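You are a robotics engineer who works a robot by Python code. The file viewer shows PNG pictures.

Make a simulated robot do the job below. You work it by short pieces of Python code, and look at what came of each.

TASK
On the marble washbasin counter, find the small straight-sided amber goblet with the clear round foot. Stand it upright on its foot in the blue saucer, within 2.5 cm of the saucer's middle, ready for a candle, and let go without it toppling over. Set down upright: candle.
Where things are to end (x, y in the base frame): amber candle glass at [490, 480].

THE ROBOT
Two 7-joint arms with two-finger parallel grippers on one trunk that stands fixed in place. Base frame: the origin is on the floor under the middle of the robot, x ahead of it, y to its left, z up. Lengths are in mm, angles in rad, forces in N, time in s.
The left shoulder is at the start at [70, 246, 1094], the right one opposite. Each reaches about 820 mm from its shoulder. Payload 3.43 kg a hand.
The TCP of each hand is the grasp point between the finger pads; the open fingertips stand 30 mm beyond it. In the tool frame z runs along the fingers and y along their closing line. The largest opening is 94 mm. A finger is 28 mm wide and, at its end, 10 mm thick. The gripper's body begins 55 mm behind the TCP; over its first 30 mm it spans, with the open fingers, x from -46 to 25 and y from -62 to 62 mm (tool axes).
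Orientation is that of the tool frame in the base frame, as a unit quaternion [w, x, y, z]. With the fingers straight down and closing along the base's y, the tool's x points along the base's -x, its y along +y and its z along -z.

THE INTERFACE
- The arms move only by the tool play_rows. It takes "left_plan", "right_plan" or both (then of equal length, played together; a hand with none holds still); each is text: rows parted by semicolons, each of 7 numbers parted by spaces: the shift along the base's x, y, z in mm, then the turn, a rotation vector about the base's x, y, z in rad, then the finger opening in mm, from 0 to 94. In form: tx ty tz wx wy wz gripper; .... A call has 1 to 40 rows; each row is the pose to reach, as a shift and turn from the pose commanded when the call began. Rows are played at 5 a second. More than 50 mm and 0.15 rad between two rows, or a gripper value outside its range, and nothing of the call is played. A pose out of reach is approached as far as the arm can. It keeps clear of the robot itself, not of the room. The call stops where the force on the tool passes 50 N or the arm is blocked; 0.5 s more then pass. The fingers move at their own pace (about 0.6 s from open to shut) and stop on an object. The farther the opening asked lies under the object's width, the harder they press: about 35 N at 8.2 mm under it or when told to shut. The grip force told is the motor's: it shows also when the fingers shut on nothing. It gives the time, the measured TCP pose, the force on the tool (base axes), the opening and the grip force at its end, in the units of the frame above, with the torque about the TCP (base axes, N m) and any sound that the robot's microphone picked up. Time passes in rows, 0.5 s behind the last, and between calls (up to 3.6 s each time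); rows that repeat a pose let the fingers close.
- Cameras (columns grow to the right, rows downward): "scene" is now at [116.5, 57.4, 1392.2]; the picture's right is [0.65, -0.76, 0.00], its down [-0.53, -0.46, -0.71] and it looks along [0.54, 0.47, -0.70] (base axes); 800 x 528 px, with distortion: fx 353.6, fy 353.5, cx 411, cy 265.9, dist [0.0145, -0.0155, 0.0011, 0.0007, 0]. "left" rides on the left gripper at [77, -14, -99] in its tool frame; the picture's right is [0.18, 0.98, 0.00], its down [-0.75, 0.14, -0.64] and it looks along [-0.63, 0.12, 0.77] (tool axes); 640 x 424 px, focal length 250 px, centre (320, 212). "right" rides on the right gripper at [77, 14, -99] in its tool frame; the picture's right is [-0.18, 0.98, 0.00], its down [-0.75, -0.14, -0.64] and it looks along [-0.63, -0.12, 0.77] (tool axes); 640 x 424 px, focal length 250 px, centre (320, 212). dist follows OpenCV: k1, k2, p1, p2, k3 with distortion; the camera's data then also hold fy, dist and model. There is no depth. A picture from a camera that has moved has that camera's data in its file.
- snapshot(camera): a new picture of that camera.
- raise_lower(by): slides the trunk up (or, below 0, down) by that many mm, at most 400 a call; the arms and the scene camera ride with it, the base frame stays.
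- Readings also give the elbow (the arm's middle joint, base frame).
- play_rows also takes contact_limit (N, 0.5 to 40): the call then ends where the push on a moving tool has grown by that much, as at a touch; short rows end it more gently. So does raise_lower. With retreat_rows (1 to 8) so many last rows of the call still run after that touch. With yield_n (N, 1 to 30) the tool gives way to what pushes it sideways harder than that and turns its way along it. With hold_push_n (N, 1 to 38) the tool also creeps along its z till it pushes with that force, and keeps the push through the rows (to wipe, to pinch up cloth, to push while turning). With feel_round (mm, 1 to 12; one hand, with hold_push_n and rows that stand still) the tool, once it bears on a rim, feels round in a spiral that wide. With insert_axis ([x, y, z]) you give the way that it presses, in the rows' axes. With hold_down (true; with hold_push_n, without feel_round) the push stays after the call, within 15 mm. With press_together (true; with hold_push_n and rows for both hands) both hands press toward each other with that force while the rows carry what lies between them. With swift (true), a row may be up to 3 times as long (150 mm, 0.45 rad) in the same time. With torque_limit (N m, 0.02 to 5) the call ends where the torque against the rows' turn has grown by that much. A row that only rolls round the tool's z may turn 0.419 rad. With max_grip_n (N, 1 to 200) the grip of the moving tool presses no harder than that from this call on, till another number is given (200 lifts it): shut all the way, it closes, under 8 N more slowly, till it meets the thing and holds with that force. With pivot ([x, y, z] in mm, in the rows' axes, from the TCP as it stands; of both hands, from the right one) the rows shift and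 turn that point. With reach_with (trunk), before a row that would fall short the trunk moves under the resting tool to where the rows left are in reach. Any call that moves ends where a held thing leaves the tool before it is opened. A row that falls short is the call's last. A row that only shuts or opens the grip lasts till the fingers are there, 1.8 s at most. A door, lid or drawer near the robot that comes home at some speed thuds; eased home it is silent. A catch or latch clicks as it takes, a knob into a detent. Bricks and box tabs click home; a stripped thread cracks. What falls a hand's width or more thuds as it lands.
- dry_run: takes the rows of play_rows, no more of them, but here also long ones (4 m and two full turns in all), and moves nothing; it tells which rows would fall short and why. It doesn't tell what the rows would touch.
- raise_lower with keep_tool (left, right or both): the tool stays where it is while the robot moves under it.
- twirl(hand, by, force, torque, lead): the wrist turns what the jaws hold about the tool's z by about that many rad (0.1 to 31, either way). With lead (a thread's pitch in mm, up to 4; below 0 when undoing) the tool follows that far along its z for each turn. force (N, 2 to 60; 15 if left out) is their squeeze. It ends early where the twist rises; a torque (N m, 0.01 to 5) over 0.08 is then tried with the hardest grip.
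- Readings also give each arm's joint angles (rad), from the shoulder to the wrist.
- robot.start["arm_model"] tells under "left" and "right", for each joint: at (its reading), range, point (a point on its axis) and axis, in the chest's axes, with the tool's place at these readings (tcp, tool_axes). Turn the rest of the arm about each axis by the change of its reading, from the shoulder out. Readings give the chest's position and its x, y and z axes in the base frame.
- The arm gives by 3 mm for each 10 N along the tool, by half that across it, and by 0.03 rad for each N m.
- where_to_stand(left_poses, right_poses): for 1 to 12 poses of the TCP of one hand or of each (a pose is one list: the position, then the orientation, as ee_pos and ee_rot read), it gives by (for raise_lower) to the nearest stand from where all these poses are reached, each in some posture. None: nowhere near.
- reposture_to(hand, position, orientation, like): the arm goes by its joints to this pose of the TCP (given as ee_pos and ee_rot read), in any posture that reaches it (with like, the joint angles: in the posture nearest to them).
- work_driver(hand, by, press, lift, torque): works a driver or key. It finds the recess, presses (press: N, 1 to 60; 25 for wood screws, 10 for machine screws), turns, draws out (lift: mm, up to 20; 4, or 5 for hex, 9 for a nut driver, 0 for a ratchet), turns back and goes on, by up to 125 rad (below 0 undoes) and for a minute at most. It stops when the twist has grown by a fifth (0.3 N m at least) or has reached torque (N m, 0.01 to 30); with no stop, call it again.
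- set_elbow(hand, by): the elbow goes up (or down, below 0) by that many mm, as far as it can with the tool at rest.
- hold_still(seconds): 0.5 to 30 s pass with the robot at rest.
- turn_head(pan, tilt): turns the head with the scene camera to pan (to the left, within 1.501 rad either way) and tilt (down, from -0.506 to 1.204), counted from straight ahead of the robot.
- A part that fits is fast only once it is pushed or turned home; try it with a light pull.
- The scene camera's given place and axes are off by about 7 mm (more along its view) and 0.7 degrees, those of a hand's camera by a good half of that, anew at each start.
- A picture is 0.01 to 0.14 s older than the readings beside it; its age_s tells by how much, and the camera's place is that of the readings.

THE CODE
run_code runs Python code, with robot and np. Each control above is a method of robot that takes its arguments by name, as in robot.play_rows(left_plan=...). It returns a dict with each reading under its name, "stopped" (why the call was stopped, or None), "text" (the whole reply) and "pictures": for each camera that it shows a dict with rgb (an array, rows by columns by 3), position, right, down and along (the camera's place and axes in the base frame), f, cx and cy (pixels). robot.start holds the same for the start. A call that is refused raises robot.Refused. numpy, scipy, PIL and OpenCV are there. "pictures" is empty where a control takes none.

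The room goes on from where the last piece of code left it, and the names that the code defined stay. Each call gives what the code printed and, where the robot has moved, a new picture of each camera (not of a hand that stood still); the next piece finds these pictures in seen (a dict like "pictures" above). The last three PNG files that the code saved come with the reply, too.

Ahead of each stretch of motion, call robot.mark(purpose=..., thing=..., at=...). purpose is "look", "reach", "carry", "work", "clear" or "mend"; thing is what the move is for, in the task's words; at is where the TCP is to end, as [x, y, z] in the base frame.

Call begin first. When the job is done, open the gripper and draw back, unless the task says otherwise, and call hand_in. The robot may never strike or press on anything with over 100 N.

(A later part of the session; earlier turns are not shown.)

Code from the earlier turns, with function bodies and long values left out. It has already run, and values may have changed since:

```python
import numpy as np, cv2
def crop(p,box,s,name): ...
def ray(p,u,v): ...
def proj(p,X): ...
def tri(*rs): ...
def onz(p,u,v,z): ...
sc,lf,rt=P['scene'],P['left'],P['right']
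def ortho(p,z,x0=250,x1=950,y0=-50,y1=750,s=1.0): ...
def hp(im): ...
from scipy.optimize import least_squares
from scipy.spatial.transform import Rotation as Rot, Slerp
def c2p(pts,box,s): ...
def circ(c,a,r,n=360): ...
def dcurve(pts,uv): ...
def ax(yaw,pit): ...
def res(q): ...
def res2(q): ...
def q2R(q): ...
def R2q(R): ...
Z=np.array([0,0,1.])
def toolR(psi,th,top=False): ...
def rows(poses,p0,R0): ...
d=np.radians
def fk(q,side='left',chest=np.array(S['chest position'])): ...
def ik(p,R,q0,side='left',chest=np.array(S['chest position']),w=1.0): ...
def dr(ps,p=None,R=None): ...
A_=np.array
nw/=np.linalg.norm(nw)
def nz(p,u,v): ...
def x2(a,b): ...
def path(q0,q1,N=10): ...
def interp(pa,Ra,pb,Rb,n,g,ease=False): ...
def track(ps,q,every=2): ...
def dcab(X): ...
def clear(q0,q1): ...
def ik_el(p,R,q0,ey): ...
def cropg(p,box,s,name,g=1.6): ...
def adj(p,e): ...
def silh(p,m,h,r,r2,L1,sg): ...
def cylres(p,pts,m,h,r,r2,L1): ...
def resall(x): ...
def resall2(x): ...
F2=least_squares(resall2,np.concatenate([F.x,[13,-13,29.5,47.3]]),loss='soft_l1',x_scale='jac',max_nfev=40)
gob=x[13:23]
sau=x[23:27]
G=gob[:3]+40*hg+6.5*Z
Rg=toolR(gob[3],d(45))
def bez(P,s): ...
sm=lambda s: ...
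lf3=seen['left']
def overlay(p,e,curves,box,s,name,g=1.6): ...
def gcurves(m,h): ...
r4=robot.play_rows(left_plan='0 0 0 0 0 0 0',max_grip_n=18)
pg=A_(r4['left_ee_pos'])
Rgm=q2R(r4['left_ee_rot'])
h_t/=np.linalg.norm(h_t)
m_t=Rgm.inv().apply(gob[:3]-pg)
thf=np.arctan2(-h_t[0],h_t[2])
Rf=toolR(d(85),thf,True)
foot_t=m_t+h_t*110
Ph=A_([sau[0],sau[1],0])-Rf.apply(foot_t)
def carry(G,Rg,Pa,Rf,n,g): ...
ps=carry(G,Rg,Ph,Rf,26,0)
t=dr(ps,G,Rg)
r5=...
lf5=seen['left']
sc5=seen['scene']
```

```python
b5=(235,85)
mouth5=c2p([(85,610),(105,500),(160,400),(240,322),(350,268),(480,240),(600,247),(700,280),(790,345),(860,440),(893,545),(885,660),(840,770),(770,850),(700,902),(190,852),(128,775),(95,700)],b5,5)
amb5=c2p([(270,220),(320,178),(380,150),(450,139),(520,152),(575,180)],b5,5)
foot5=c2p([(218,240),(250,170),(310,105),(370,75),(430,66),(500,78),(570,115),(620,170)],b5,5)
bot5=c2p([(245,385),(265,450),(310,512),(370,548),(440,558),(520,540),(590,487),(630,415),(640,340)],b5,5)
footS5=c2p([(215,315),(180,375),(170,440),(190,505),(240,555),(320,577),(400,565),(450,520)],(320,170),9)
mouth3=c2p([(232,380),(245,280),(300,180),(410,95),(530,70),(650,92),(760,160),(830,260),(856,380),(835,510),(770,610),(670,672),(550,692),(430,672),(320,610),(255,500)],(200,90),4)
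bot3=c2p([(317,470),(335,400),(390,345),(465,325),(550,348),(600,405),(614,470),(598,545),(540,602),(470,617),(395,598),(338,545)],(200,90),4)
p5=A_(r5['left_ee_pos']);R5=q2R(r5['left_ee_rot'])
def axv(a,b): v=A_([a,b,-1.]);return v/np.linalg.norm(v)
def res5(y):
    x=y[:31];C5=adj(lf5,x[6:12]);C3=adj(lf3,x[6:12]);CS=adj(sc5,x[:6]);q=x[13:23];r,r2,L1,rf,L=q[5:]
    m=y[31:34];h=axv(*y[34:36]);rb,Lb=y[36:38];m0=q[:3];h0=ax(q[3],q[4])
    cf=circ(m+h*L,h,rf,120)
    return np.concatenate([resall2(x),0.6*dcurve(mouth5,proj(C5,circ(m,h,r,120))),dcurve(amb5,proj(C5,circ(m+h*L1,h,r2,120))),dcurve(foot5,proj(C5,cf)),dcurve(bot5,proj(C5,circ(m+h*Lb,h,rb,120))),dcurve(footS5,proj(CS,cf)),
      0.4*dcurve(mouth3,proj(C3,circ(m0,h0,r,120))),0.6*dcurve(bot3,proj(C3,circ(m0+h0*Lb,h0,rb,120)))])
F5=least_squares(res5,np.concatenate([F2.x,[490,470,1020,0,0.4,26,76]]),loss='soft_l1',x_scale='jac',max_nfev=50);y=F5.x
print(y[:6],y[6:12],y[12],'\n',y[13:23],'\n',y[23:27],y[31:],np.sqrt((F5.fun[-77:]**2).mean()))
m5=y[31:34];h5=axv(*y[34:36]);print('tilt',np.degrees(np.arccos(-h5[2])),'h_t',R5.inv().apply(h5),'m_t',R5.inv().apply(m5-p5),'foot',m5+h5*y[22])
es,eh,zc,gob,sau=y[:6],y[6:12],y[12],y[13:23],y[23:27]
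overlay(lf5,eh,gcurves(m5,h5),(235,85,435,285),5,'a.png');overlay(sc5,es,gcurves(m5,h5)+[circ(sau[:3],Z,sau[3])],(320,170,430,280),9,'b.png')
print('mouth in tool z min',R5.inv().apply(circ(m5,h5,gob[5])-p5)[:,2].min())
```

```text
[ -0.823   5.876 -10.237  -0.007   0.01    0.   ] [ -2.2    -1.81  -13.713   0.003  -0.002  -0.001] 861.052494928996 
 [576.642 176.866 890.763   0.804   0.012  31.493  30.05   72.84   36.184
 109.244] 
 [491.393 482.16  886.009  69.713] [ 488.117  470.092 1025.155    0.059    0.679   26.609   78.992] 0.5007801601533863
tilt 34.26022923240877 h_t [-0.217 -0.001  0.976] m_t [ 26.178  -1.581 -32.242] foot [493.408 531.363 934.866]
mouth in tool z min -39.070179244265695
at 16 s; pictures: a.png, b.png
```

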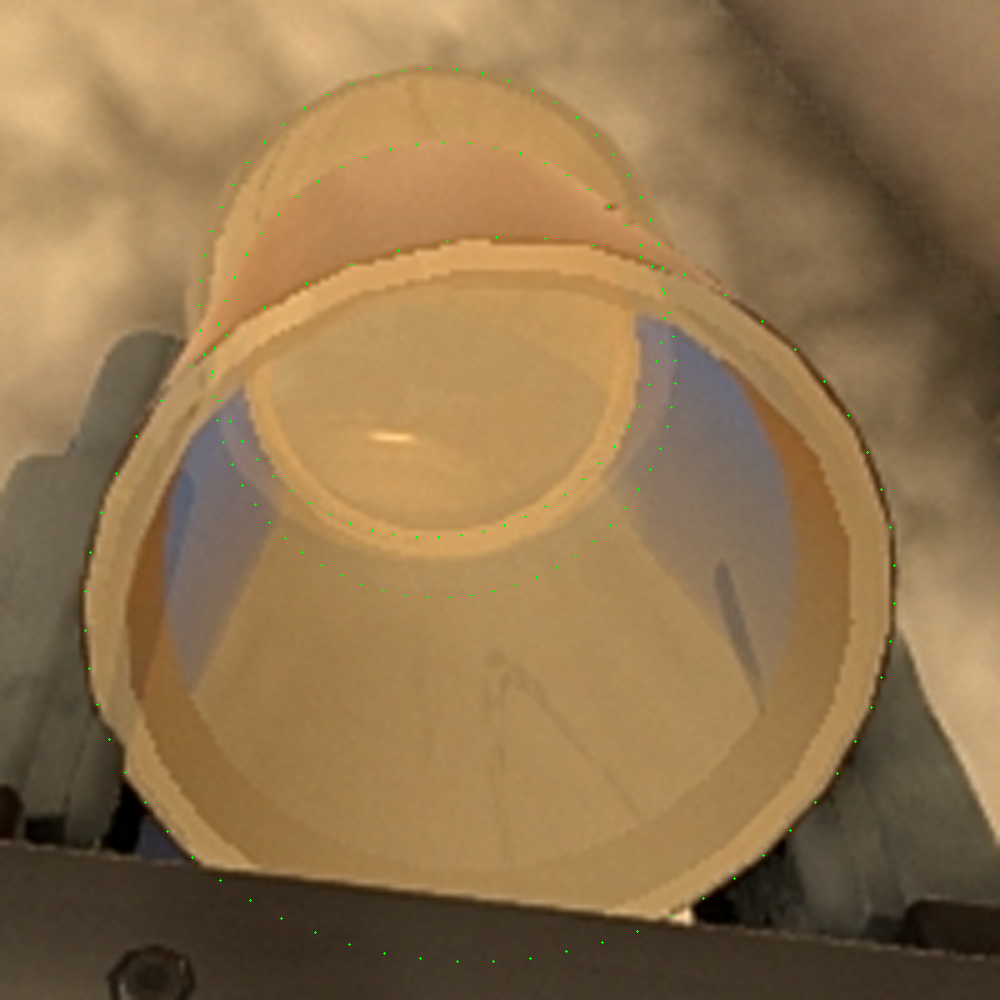

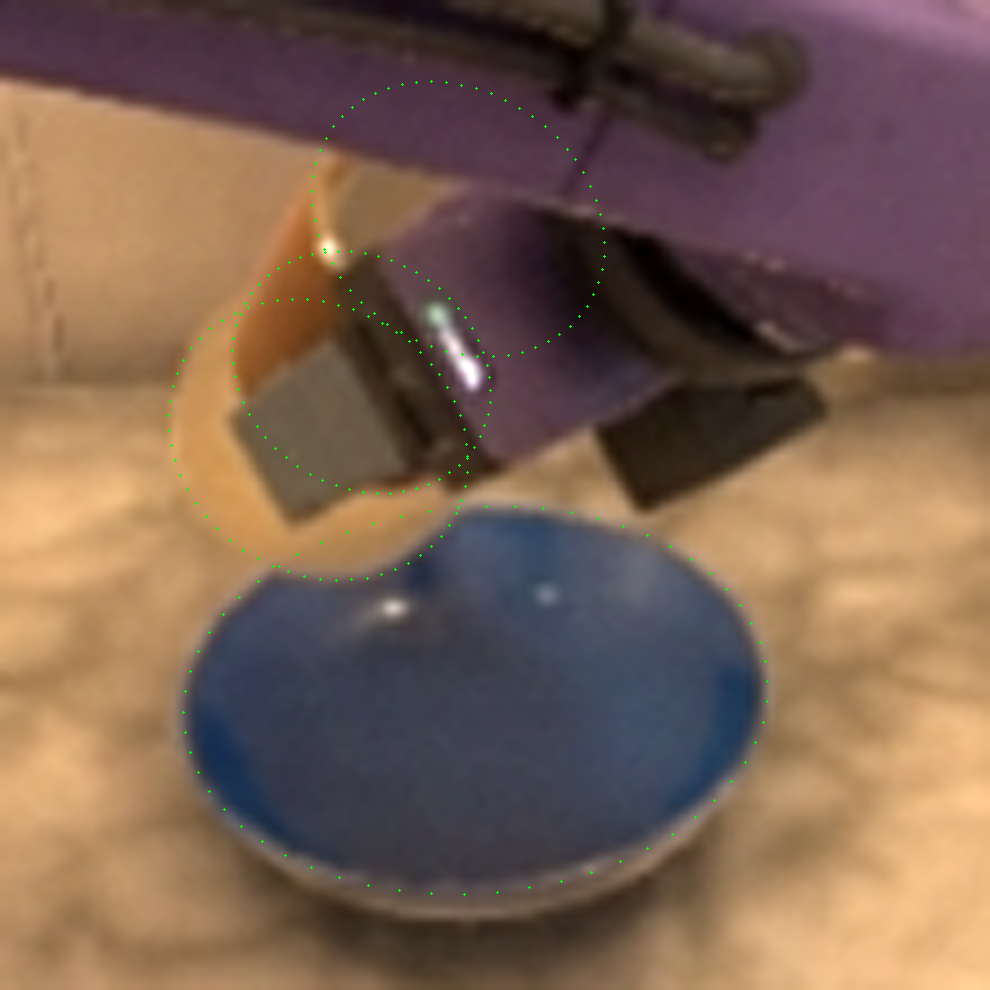

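```python
s_=robot.snapshot(camera='left');print(s_['text']);l_=s_['pictures']['left']
gr=lambda p:cv2.cvtColor(p['rgb'],cv2.COLOR_RGB2GRAY)
def flow(pa,pb,pts):
    o,st,er=cv2.calcOpticalFlowPyrLK(gr(pa),gr(pb),pts.astype(np.float32),None,winSize=(21,21));return o-pts
print(flow(lf5,l_,np.vstack([foot5[2:7],mouth5[4:8]])).T)
cS,cL=adj(sc,es),adj(lf,eh)
for uv in [(300,213),(390,211),(500,208),(600,205),(730,200)]: X=onz(cS,*uv,zc);print(X,X@nw)
print('glass edge',x2(nz(cS,380+803/3,100/3),nz(cL,590/5,250+462/5)),'bottom',x2(nz(cS,380+690/3,207/3),nz(cL,675/5,250+322/5)))
o,dd=ray(cS,434,71);cc=o+dd*(675-o@nw)/(dd@nw);print('cab corner',cc)
print('shelf front-left',tri(ray(cS,300+512/3,80+272/3),ray(cL,150+550/5,130+387/5)))
h_t=R5.inv().apply(h5);m_t=R5.inv().apply(m5-p5);foot_t=m_t+h_t*111
th2=np.arctan2(-h_t[0],h_t[2]);q5=A_(r5['left_joint angles'])
for psf in (85,70,60):
    R6=toolR(d(psf),th2,True);P6=A_([sau[0],sau[1],893])-R6.apply(foot_t)
    ps=interp(Ph,Rf,P6,R6,10,0,True)
    P7=P6-[0,0,27];z6=R6.apply(Z)
    ps2=ps+[(P7,R6,0),(P7-z6*75,R6,94),(P7-z6*100+[-50,-30,0],R6,94)]
    print(psf,R6.apply(h_t),dr(ps2,Ph,Rf));q=track(ps,q5,5);track(ps2[10:],q,1)
```

```text
taken
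[[ 0.795 -0.676 -0.189 -0.392  0.847 -0.099 -0.268 -0.122 -0.653]
 [-0.487 -0.001 -0.281 -0.163  0.831  0.067  0.042 -0.039 -0.36 ]]
[479.692 728.684 861.052] 851.20706191715
[633.844 563.943 861.052] 847.7043045253763
[828.209 359.415 861.052] 845.5012081931019
[1009.947  169.924  861.052] 844.6576324779599
[1262.71   -84.398  861.052] 849.8889591427572
glass edge [ 678.913 1277.795] bottom [ 679.382 1231.371]
cab corner [ 560.6    391.149 1232.856]
shelf front-left (array([ 645.729,  354.489, 1049.834]), [1.9329885492475372, 1.932988549247587])
85 [-0.001  0.    -1.   ] every row is in reach
4 [491. 470. 976.] [ 2.62  1.01  0.39  1.8  -1.06 -1.79 -0.59] el [ 176.  485. 1223.] wr [ 483.  376. 1141.] 0.0
9 [492. 464. 967.] [ 2.6   1.12  0.45  1.7  -0.87 -1.75 -0.77] el [ 165.  501. 1199.] wr [ 488.  422. 1152.] 0.0
0 [492. 464. 940.] [ 2.55  1.13  0.45  1.72 -0.94 -1.68 -0.78] el [ 168.  503. 1191.] wr [ 488.  422. 1125.] 0.0
1 [ 490.  447. 1013.] [ 2.69  1.06  0.46  1.7  -0.75 -1.85 -0.72] el [ 162.  492. 1220.] wr [ 486.  406. 1199.] 0.0
2 [ 440.  412. 1037.] [ 2.94  1.1   0.35  1.92 -0.66 -1.96 -0.54] el [ 126.  500. 1225.] wr [ 436.  371. 1223.] 0.0
70 [-0.001  0.    -1.   ] every row is in reach
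4 [489. 470. 976.] [ 2.66  1.06  0.39  1.85 -1.12 -1.78 -0.71] el [ 165.  494. 1214.] wr [ 472.  378. 1141.] 0.0
9 [487. 464. 967.] [ 2.65  1.2   0.46  1.76 -0.95 -1.75 -1.01] el [ 150.  512. 1183.] wr [ 473.  425. 1152.] 0.0
0 [487. 464. 940.] [ 2.59  1.21  0.45  1.78 -1.01 -1.68 -1.02] el [ 152.  513. 1176.] wr [ 473.  425. 1125.] 0.0
1 [ 481.  449. 1013.] [ 2.75  1.15  0.46  1.77 -0.82 -1.85 -0.95] el [ 145.  506. 1203.] wr [ 467.  410. 1199.] 0.0
2 [ 429.  414. 1037.] [ 2.97  1.27  0.42  2.   -0.71 -2.09 -0.7 ] el [ 114.  519. 1184.] wr [ 415.  375. 1223.] 0.0
60 [-0.001  0.001 -1.   ] every row is in reach
4 [487. 471. 976.] [ 2.68  1.11  0.39  1.88 -1.16 -1.78 -0.79] el [ 158.  500. 1206.] wr [ 464.  379. 1141.] 0.0
9 [484. 465. 967.] [ 2.68  1.26  0.46  1.79 -0.98 -1.75 -1.18] el [ 140.  518. 1172.] wr [ 463.  430. 1152.] 0.0
0 [484. 465. 940.] [ 2.63  1.27  0.45  1.81 -1.05 -1.68 -1.19] el [ 142.  519. 1165.] wr [ 463.  430. 1125.] 0.0
1 [ 475.  451. 1013.] [ 2.79  1.22  0.46  1.81 -0.86 -1.87 -1.11] el [ 134.  514. 1188.] wr [ 455.  415. 1199.] 0.0
2 [ 423.  416. 1037.] [ 2.97  1.38  0.48  2.03 -0.73 -2.18 -0.82] el [ 108.  528. 1155.] wr [ 402.  381. 1223.] 0.0
at 16 s; pictures: scene
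```

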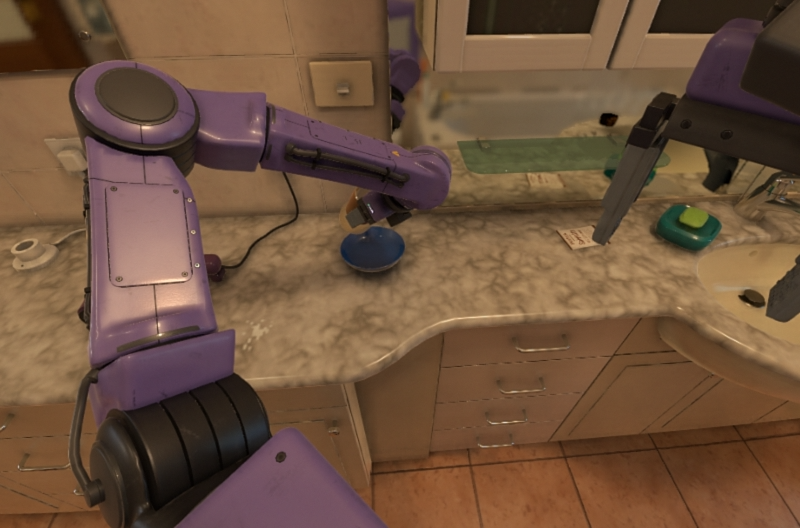

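```python
R6=toolR(d(72),th2,True);P6=A_([sau[0],sau[1],892])-R6.apply(foot_t)
ps=interp(Ph,Rf,P6,R6,11,0,True)
robot.mark(purpose='mend',thing='amber goblet',at=P6.round().tolist())
r6=robot.play_rows(left_plan=rows(ps,Ph,Rf));print(r6['text'])
lf6=robot.snapshot(camera='left')['pictures']['left'];sc6=robot.snapshot(camera='scene')['pictures']['scene']
p6=A_(r6['left_ee_pos']);R6m=q2R(r6['left_ee_rot'])
print(P6,flow(lf5,lf6,np.vstack([foot5[2:7],mouth5[4:8]])).T)
cv=gcurves(p6+R6m.apply(m_t),R6m.apply(h_t))+[circ(sau[:3],Z,sau[3])]
overlay(lf6,eh,cv,(235,75,435,285),5,'a.png');overlay(sc6,es,cv,(320,170,430,280),9,'b.png')
```

```text
time_s: 18.4
left_ee_pos: [487.8, 465.3, 965.3]
left_ee_rot: [-0.066, 0.803, 0.585, 0.088]
left_force: [0.2, -0.6, -1.2]
left_moment: [-0.03, 0.01, 0.01]
left_grip_width: 59.9
left_finger_force: 17.4
left_joint angles: [2.642, 1.185, 0.45, 1.756, -0.939, -1.74, -0.979]
left_elbow: [150.5, 510.5, 1188.0]
right_ee_pos: [358.8, 21.7, 1252.6]
right_ee_rot: [-0.001, -0.001, 1.0, 0.0]
right_force: [0.3, 1.3, 0.3]
right_moment: [-0.01, 0.01, 0.01]
right_grip_width: 93.7
right_finger_force: 0.0
right_joint angles: [2.536, 0.19, 1.463, 1.349, 1.628, 2.334, -2.768]
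right_elbow: [235.7, -271.0, 1329.9]
left joints allow a turn about the tool's z of: [2.094, -5.411]
trunk travel left (down, up): [-674.0, 166.0]
chest position: [1.2, 0.4, 1093.7]
chest axes: [[1.0, 0.0, -0.0004], [0.0, 1.0, -0.0004], [0.0004, 0.0004, 1.0]]
head pan, tilt: [0.712, 0.775]
[487.312 463.966 965.849] [[  39.826 -102.581 -138.645 -108.874 -194.457 -238.438  -94.662 -132.405
  -140.893]
 [  70.972   64.566   17.606   24.911 -129.603  225.169   33.91    19.256
    67.133]]
at 18 s; pictures: scene, left, a.png, b.png
```

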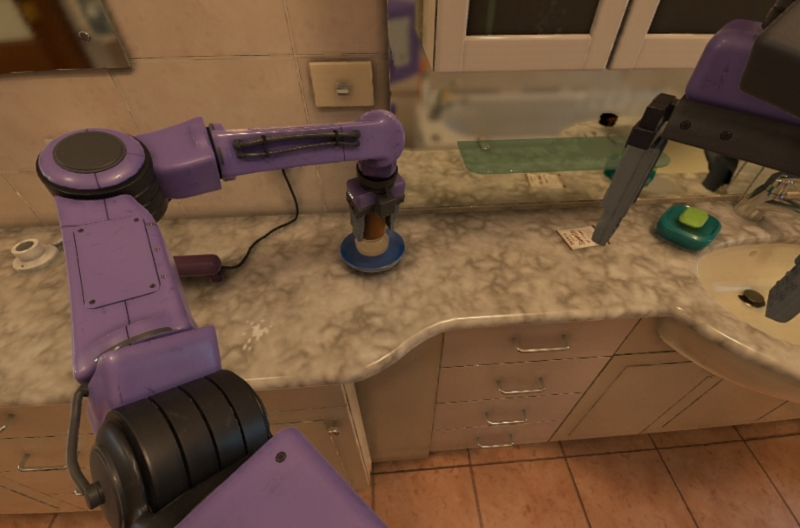

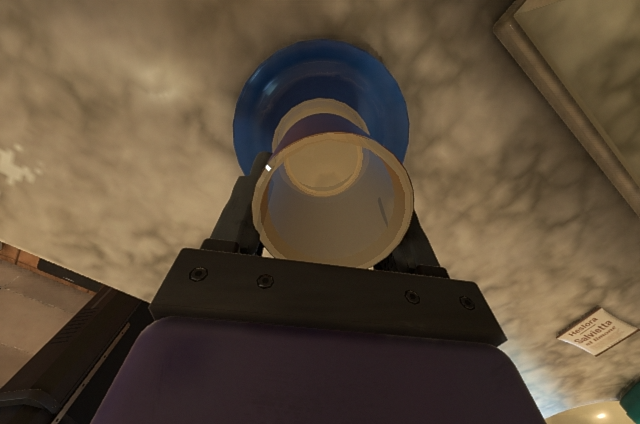

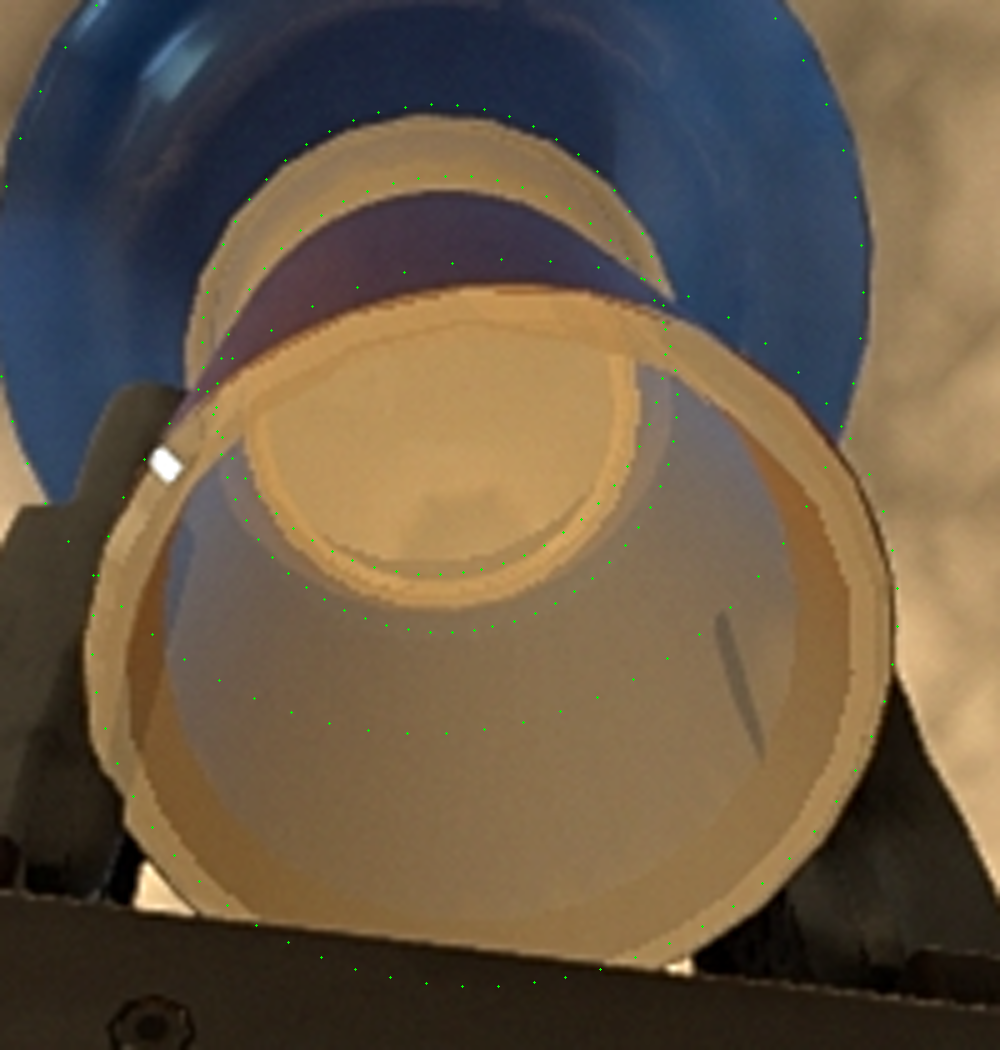

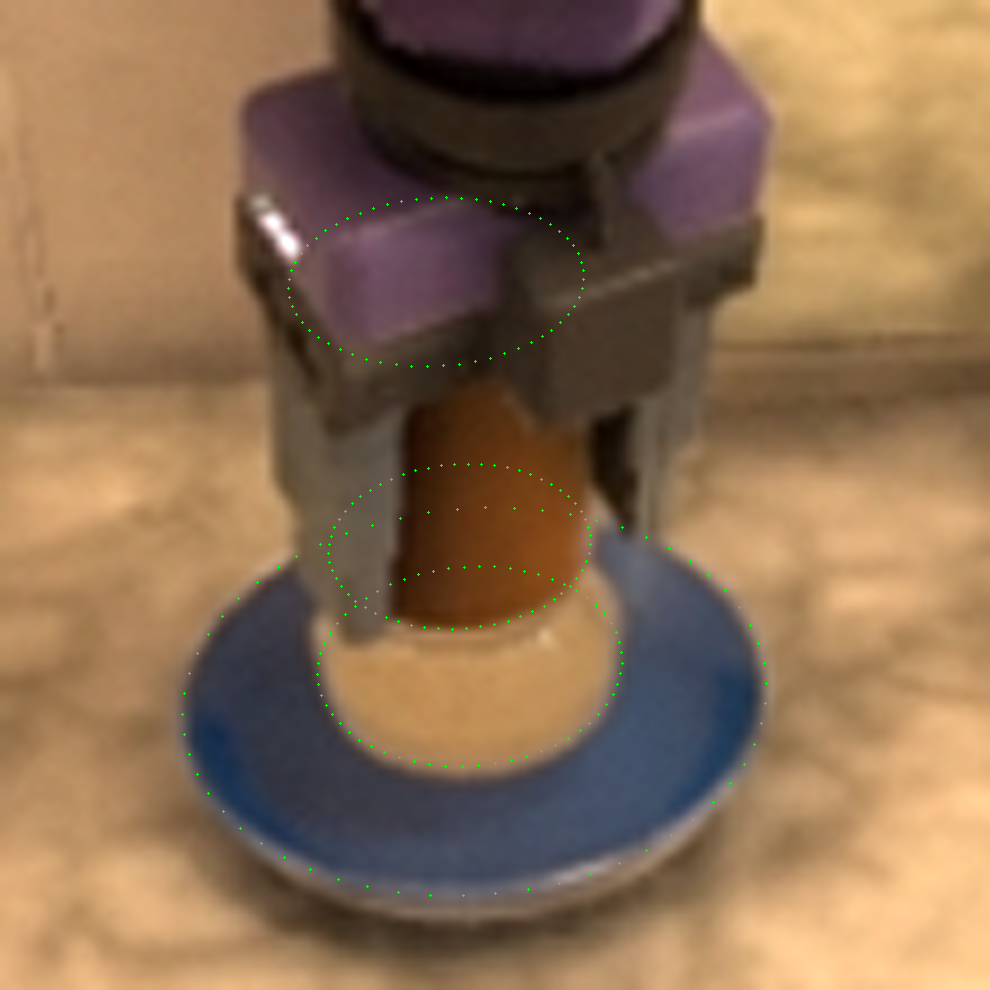

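```python
robot.mark(purpose='carry',thing='amber goblet',at=[487,464,943])
dz=[3,7,11,14,16]+list(np.arange(17,31,1.0))
r7=robot.play_rows(left_plan='; '.join('0 0 %.1f 0 0 0 0'%-v for v in dz),contact_limit=3);print(r7['text'])
p7=A_(r7['left_ee_pos']);R7m=q2R(r7['left_ee_rot'])
lf7=robot.snapshot(camera='left')['pictures']['left'];sc7=robot.snapshot(camera='scene')['pictures']['scene']
cv=gcurves(p7+R7m.apply(m_t),R7m.apply(h_t))+[circ(sau[:3],Z,sau[3])]
overlay(lf7,eh,cv,(215,35,445,285),4,'a.png');overlay(sc7,es,cv,(320,170,430,280),9,'b.png')
```

```text
time_s: 22.6
left_ee_pos: [486.6, 463.2, 940.1]
left_ee_rot: [-0.066, 0.804, 0.584, 0.088]
left_force: [-0.5, 0.0, -2.0]
left_moment: [-0.02, 0.0, 0.01]
left_grip_width: 59.9
left_finger_force: 17.3
left_joint angles: [2.574, 1.208, 0.471, 1.77, -1.002, -1.689, -0.979]
left_elbow: [155.9, 515.4, 1177.6]
right_ee_pos: [358.8, 21.6, 1252.6]
right_ee_rot: [-0.001, -0.001, 1.0, 0.0]
right_force: [-0.2, 0.0, -0.4]
right_moment: [-0.01, -0.01, -0.02]
right_grip_width: 93.7
right_finger_force: 0.1
right_joint angles: [2.536, 0.19, 1.461, 1.346, 1.628, 2.337, -2.77]
right_elbow: [235.7, -271.0, 1329.9]
left joints allow a turn about the tool's z of: [2.094, -5.585]
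trunk travel left (down, up): [-674.0, 166.0]
chest position: [1.2, 0.4, 1093.0]
chest axes: [[1.0, 0.0, -0.0004], [0.0, 1.0, -0.0004], [0.0004, 0.0004, 1.0]]
head pan, tilt: [0.712, 0.775]
stopped in row 19 (left hand): the force on the tool changed by as much as was asked; the commanded pose now lies on the row's line, as far along as the tool got
at 23 s; pictures: scene, left, a.png, b.png
```

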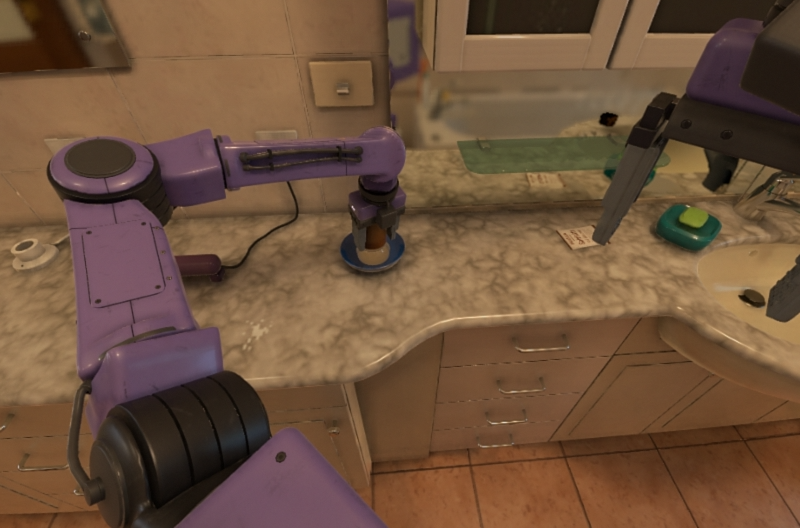

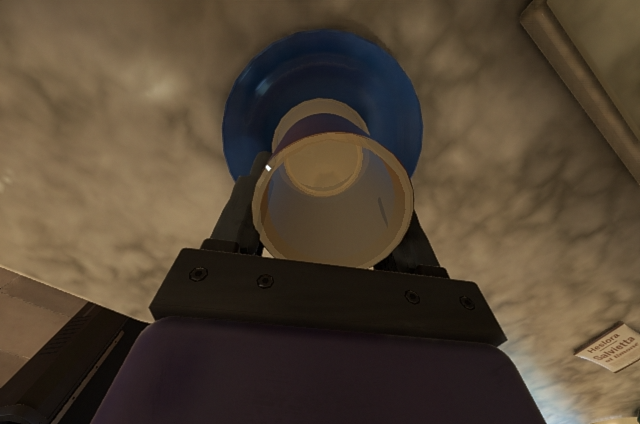

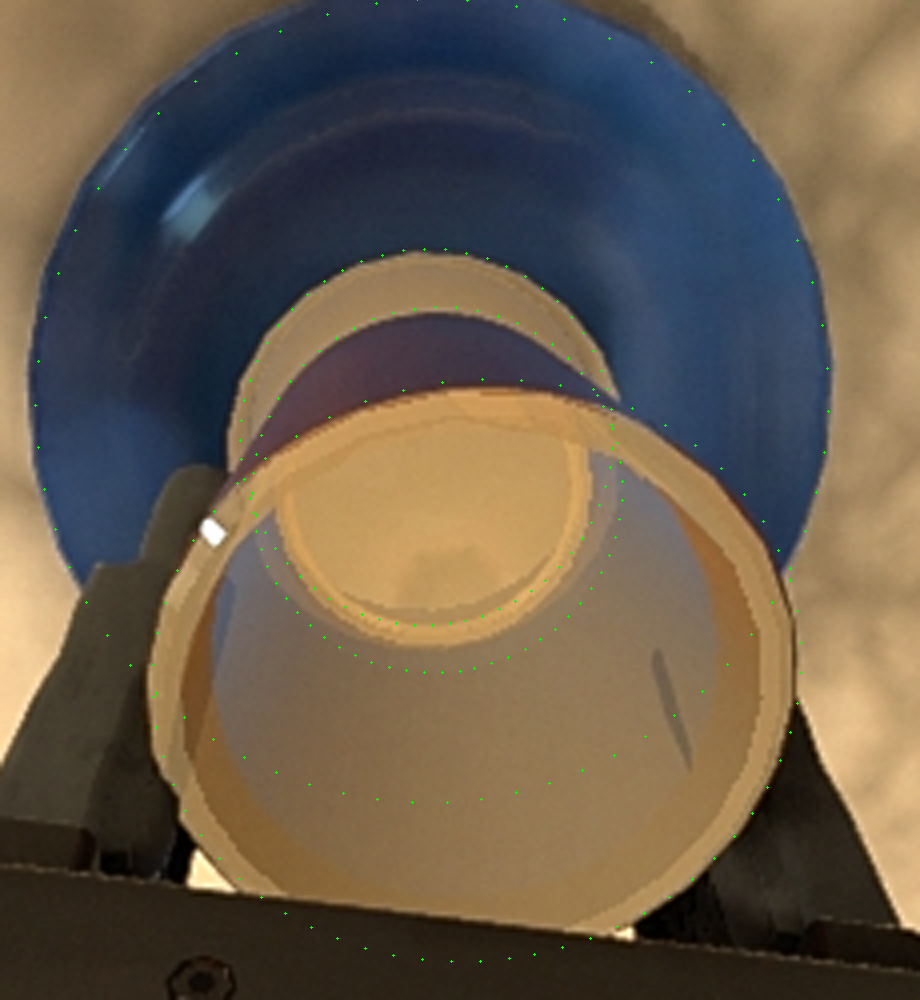

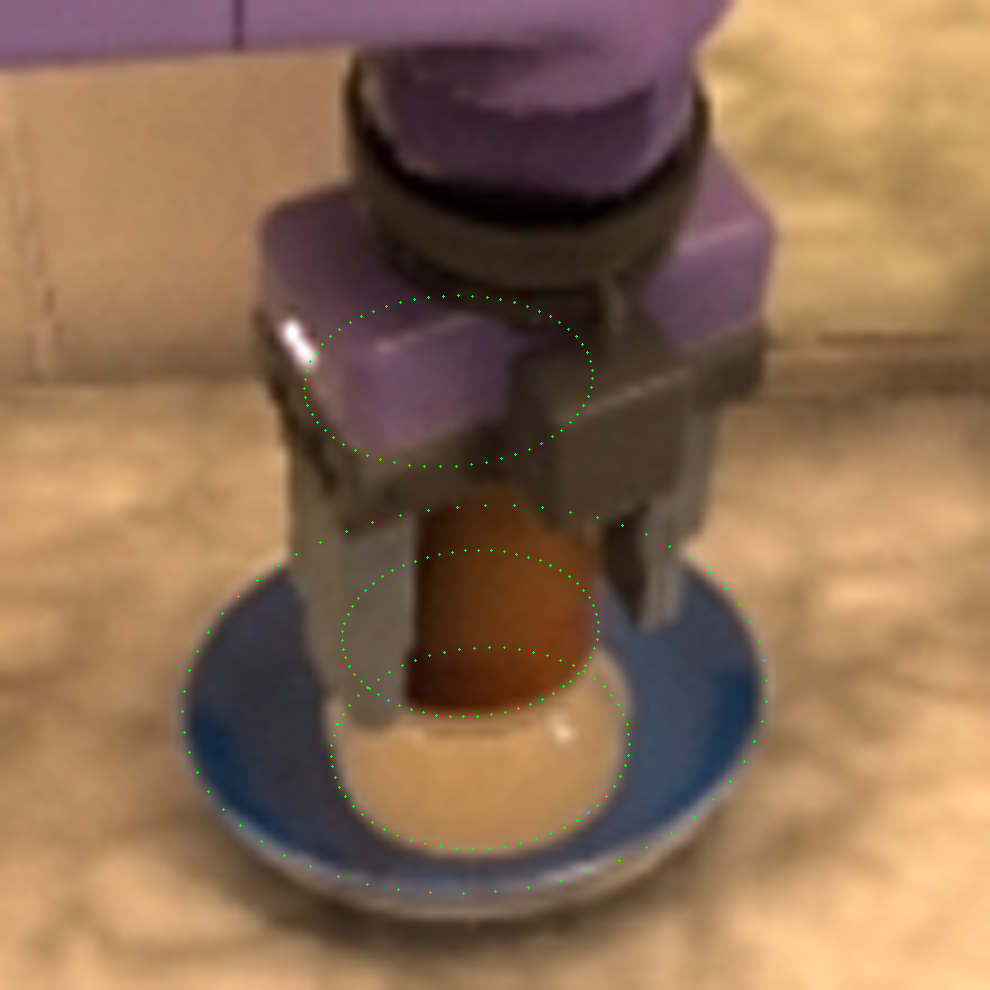

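```python
robot.mark(purpose='clear',thing='amber goblet',at=[435,415,1045])
r8=robot.play_rows(left_plan='0 0 -0.8 0 0 0 0; 0 0 -0.8 0 0 0 64; 0 0 -0.8 0 0 0 70; 0 0 -0.8 0 0 0 82; 0 0 -0.8 0 0 0 94');print(r8['text'])
```

```text
time_s: 23.7
left_ee_pos: [486.8, 462.9, 938.7]
left_ee_rot: [-0.066, 0.804, 0.584, 0.088]
left_force: [-0.2, 0.4, -0.5]
left_mean force: [0.12, 0.08, 0.11]
left_moment: [0.0, -0.05, -0.01]
left_grip_width: 93.7
left_finger_force: 0.1
left_joint angles: [2.571, 1.208, 0.469, 1.772, -1.007, -1.684, -0.979]
left_elbow: [156.0, 512.7, 1176.1]
right_ee_pos: [358.4, 21.5, 1252.7]
right_ee_rot: [-0.001, -0.001, 1.0, 0.0]
right_force: [-0.6, 0.0, 0.6]
right_mean force: [0.08, -0.27, 0.03]
right_moment: [-0.01, 0.0, 0.01]
right_grip_width: 93.7
right_finger_force: 0.0
right_joint angles: [2.536, 0.19, 1.461, 1.346, 1.628, 2.335, -2.77]
right_elbow: [235.7, -271.0, 1329.9]
left joints allow a turn about the tool's z of: [2.094, -5.585]
trunk travel left (down, up): [-674.0, 166.0]
chest position: [0.9, 0.2, 1093.1]
chest axes: [[1.0, 0.0, -0.0001], [0.0, 1.0, -0.0001], [0.0001, 0.0001, 1.0]]
head pan, tilt: [0.712, 0.775]
at 24 s; pictures: scene, left
```

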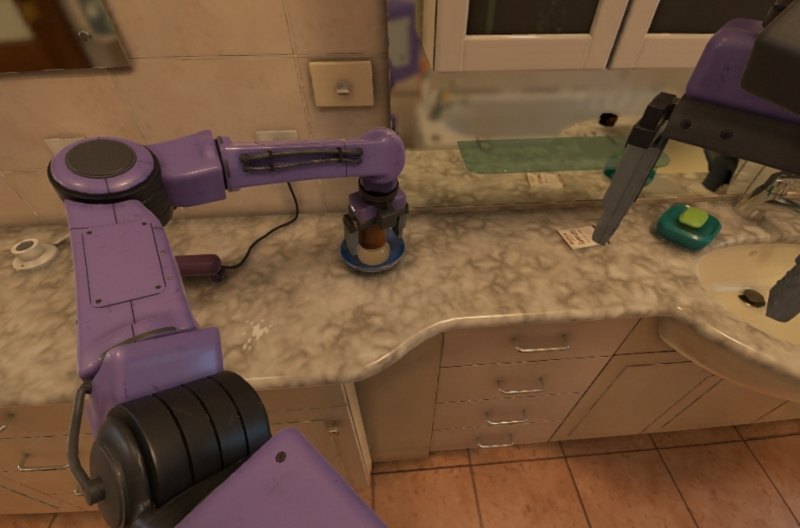

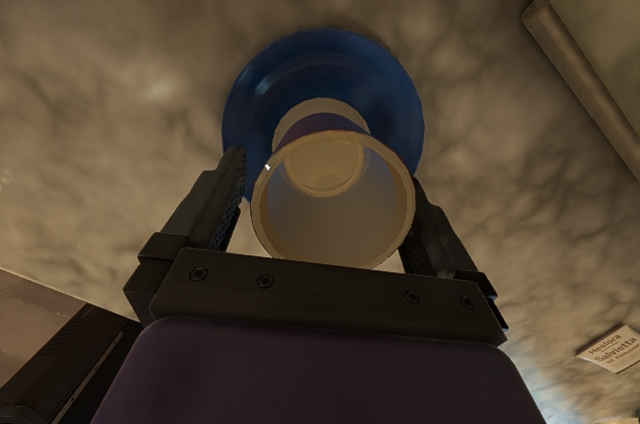

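```python
p8=A_(r8['left_ee_pos'])
ps=[(bez([p8,p8+[-12,-37,70],p8+[-55,-60,110]],sm(s)),R6,94) for s in np.linspace(0,1,9)[1:]]
t=dr(ps,p8,R6);print(t)
if t.startswith('every'):
    robot.mark(purpose='clear',thing='amber goblet',at=ps[-1][0].round().tolist())
    r9=robot.play_rows(left_plan=rows(ps,p8,R6));print(r9['text'])
    lf9=robot.snapshot(camera='left')['pictures']['left'];sc9=robot.snapshot(camera='scene')['pictures']['scene']
    mm=p7+R7m.apply(m_t);print('expected mouth',mm)
    cv=gcurves(mm,-Z)+[circ(sau[:3],Z,sau[3])]
    overlay(lf9,eh,cv,(220,30,440,230),4,'a.png');overlay(sc9,es,cv,(320,170,430,280),9,'b.png')
```

```text
every row is in reach
time_s: 25.8
left_ee_pos: [431.6, 401.2, 1049.2]
left_ee_rot: [-0.065, 0.804, 0.584, 0.089]
left_force: [0.3, -1.1, -1.0]
left_moment: [-0.01, -0.02, -0.02]
left_grip_width: 93.7
left_finger_force: 0.1
left_joint angles: [2.735, 1.299, 0.709, 1.977, -0.644, -2.231, -0.548]
left_elbow: [130.9, 521.5, 1174.9]
right_ee_pos: [358.5, 21.5, 1252.7]
right_ee_rot: [-0.001, -0.001, 1.0, 0.0]
right_force: [0.1, -0.6, 0.2]
right_moment: [0.02, 0.01, -0.03]
right_grip_width: 93.7
right_finger_force: 0.0
right_joint angles: [2.536, 0.19, 1.463, 1.346, 1.628, 2.335, -2.77]
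right_elbow: [235.7, -271.0, 1329.9]
left joints allow a turn about the tool's z of: [2.618, -3.665]
trunk travel left (down, up): [-674.0, 166.0]
chest position: [1.0, 0.2, 1093.1]
chest axes: [[1.0, 0.0, -0.0002], [0.0, 1.0, -0.0002], [0.0002, 0.0002, 1.0]]
head pan, tilt: [0.712, 0.775]
expected mouth [490.927 481.239 977.292]
at 26 s; pictures: scene, left, a.png, b.png
```

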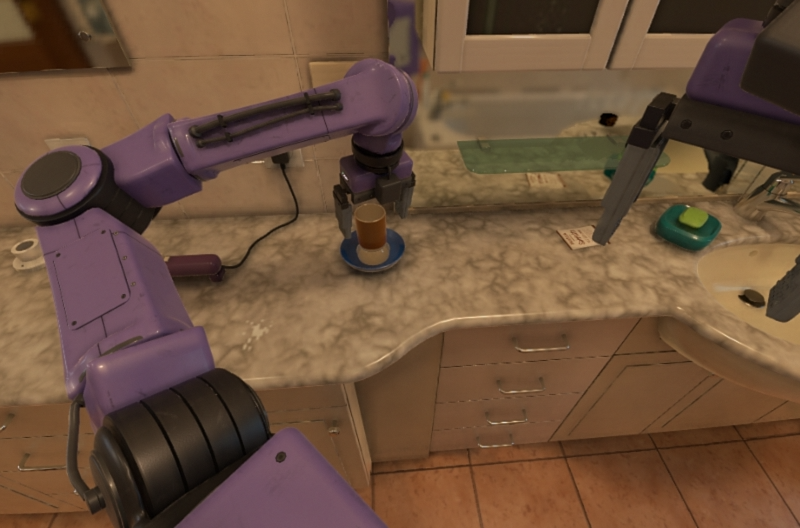

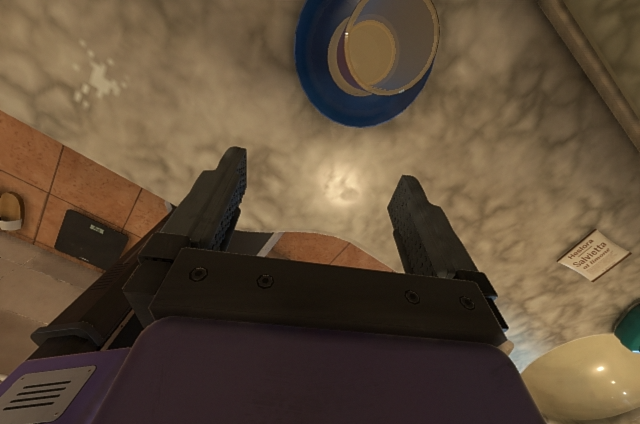

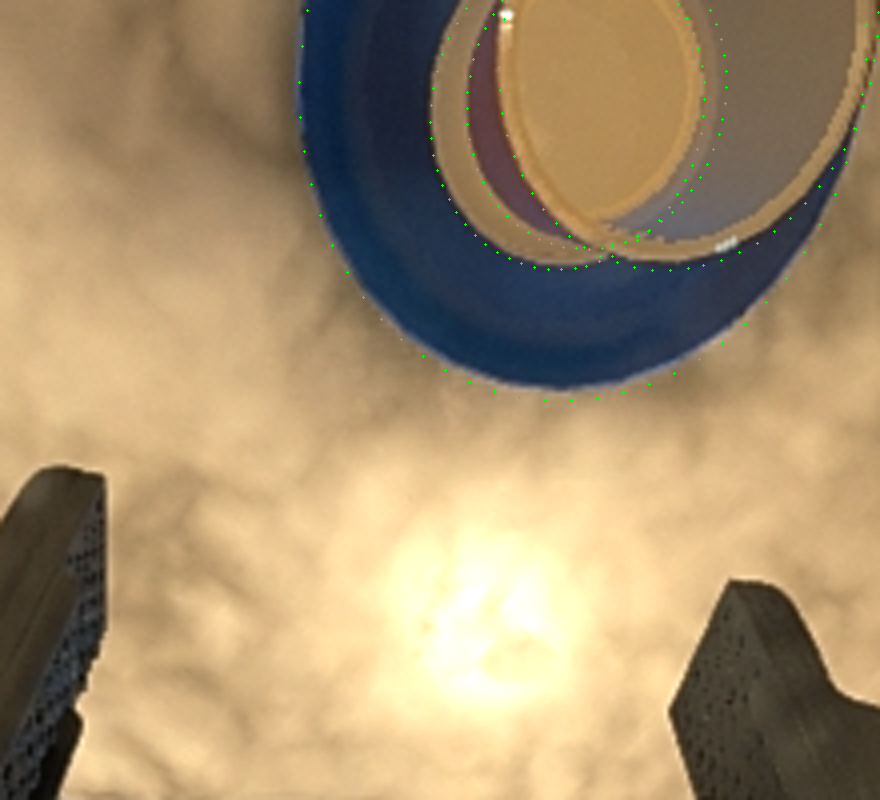

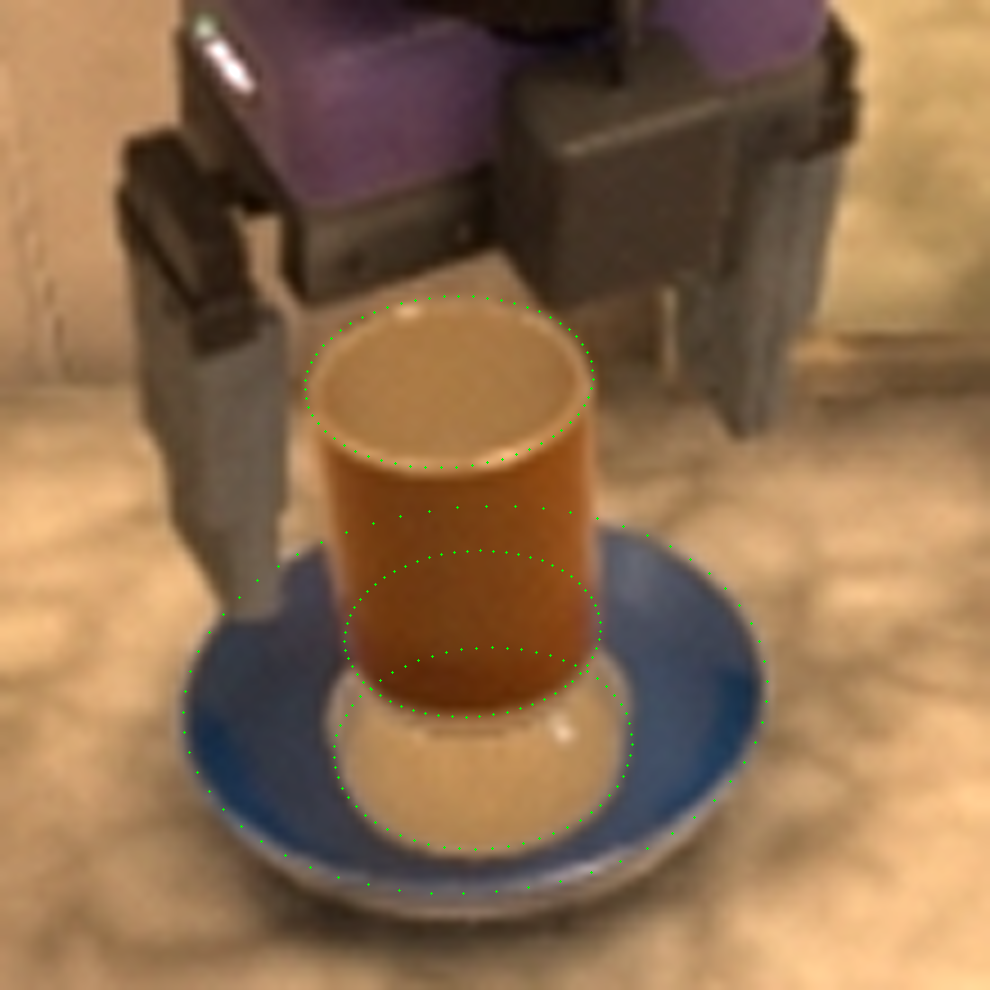

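Request:
hand_in()

```text
Handed in.
```

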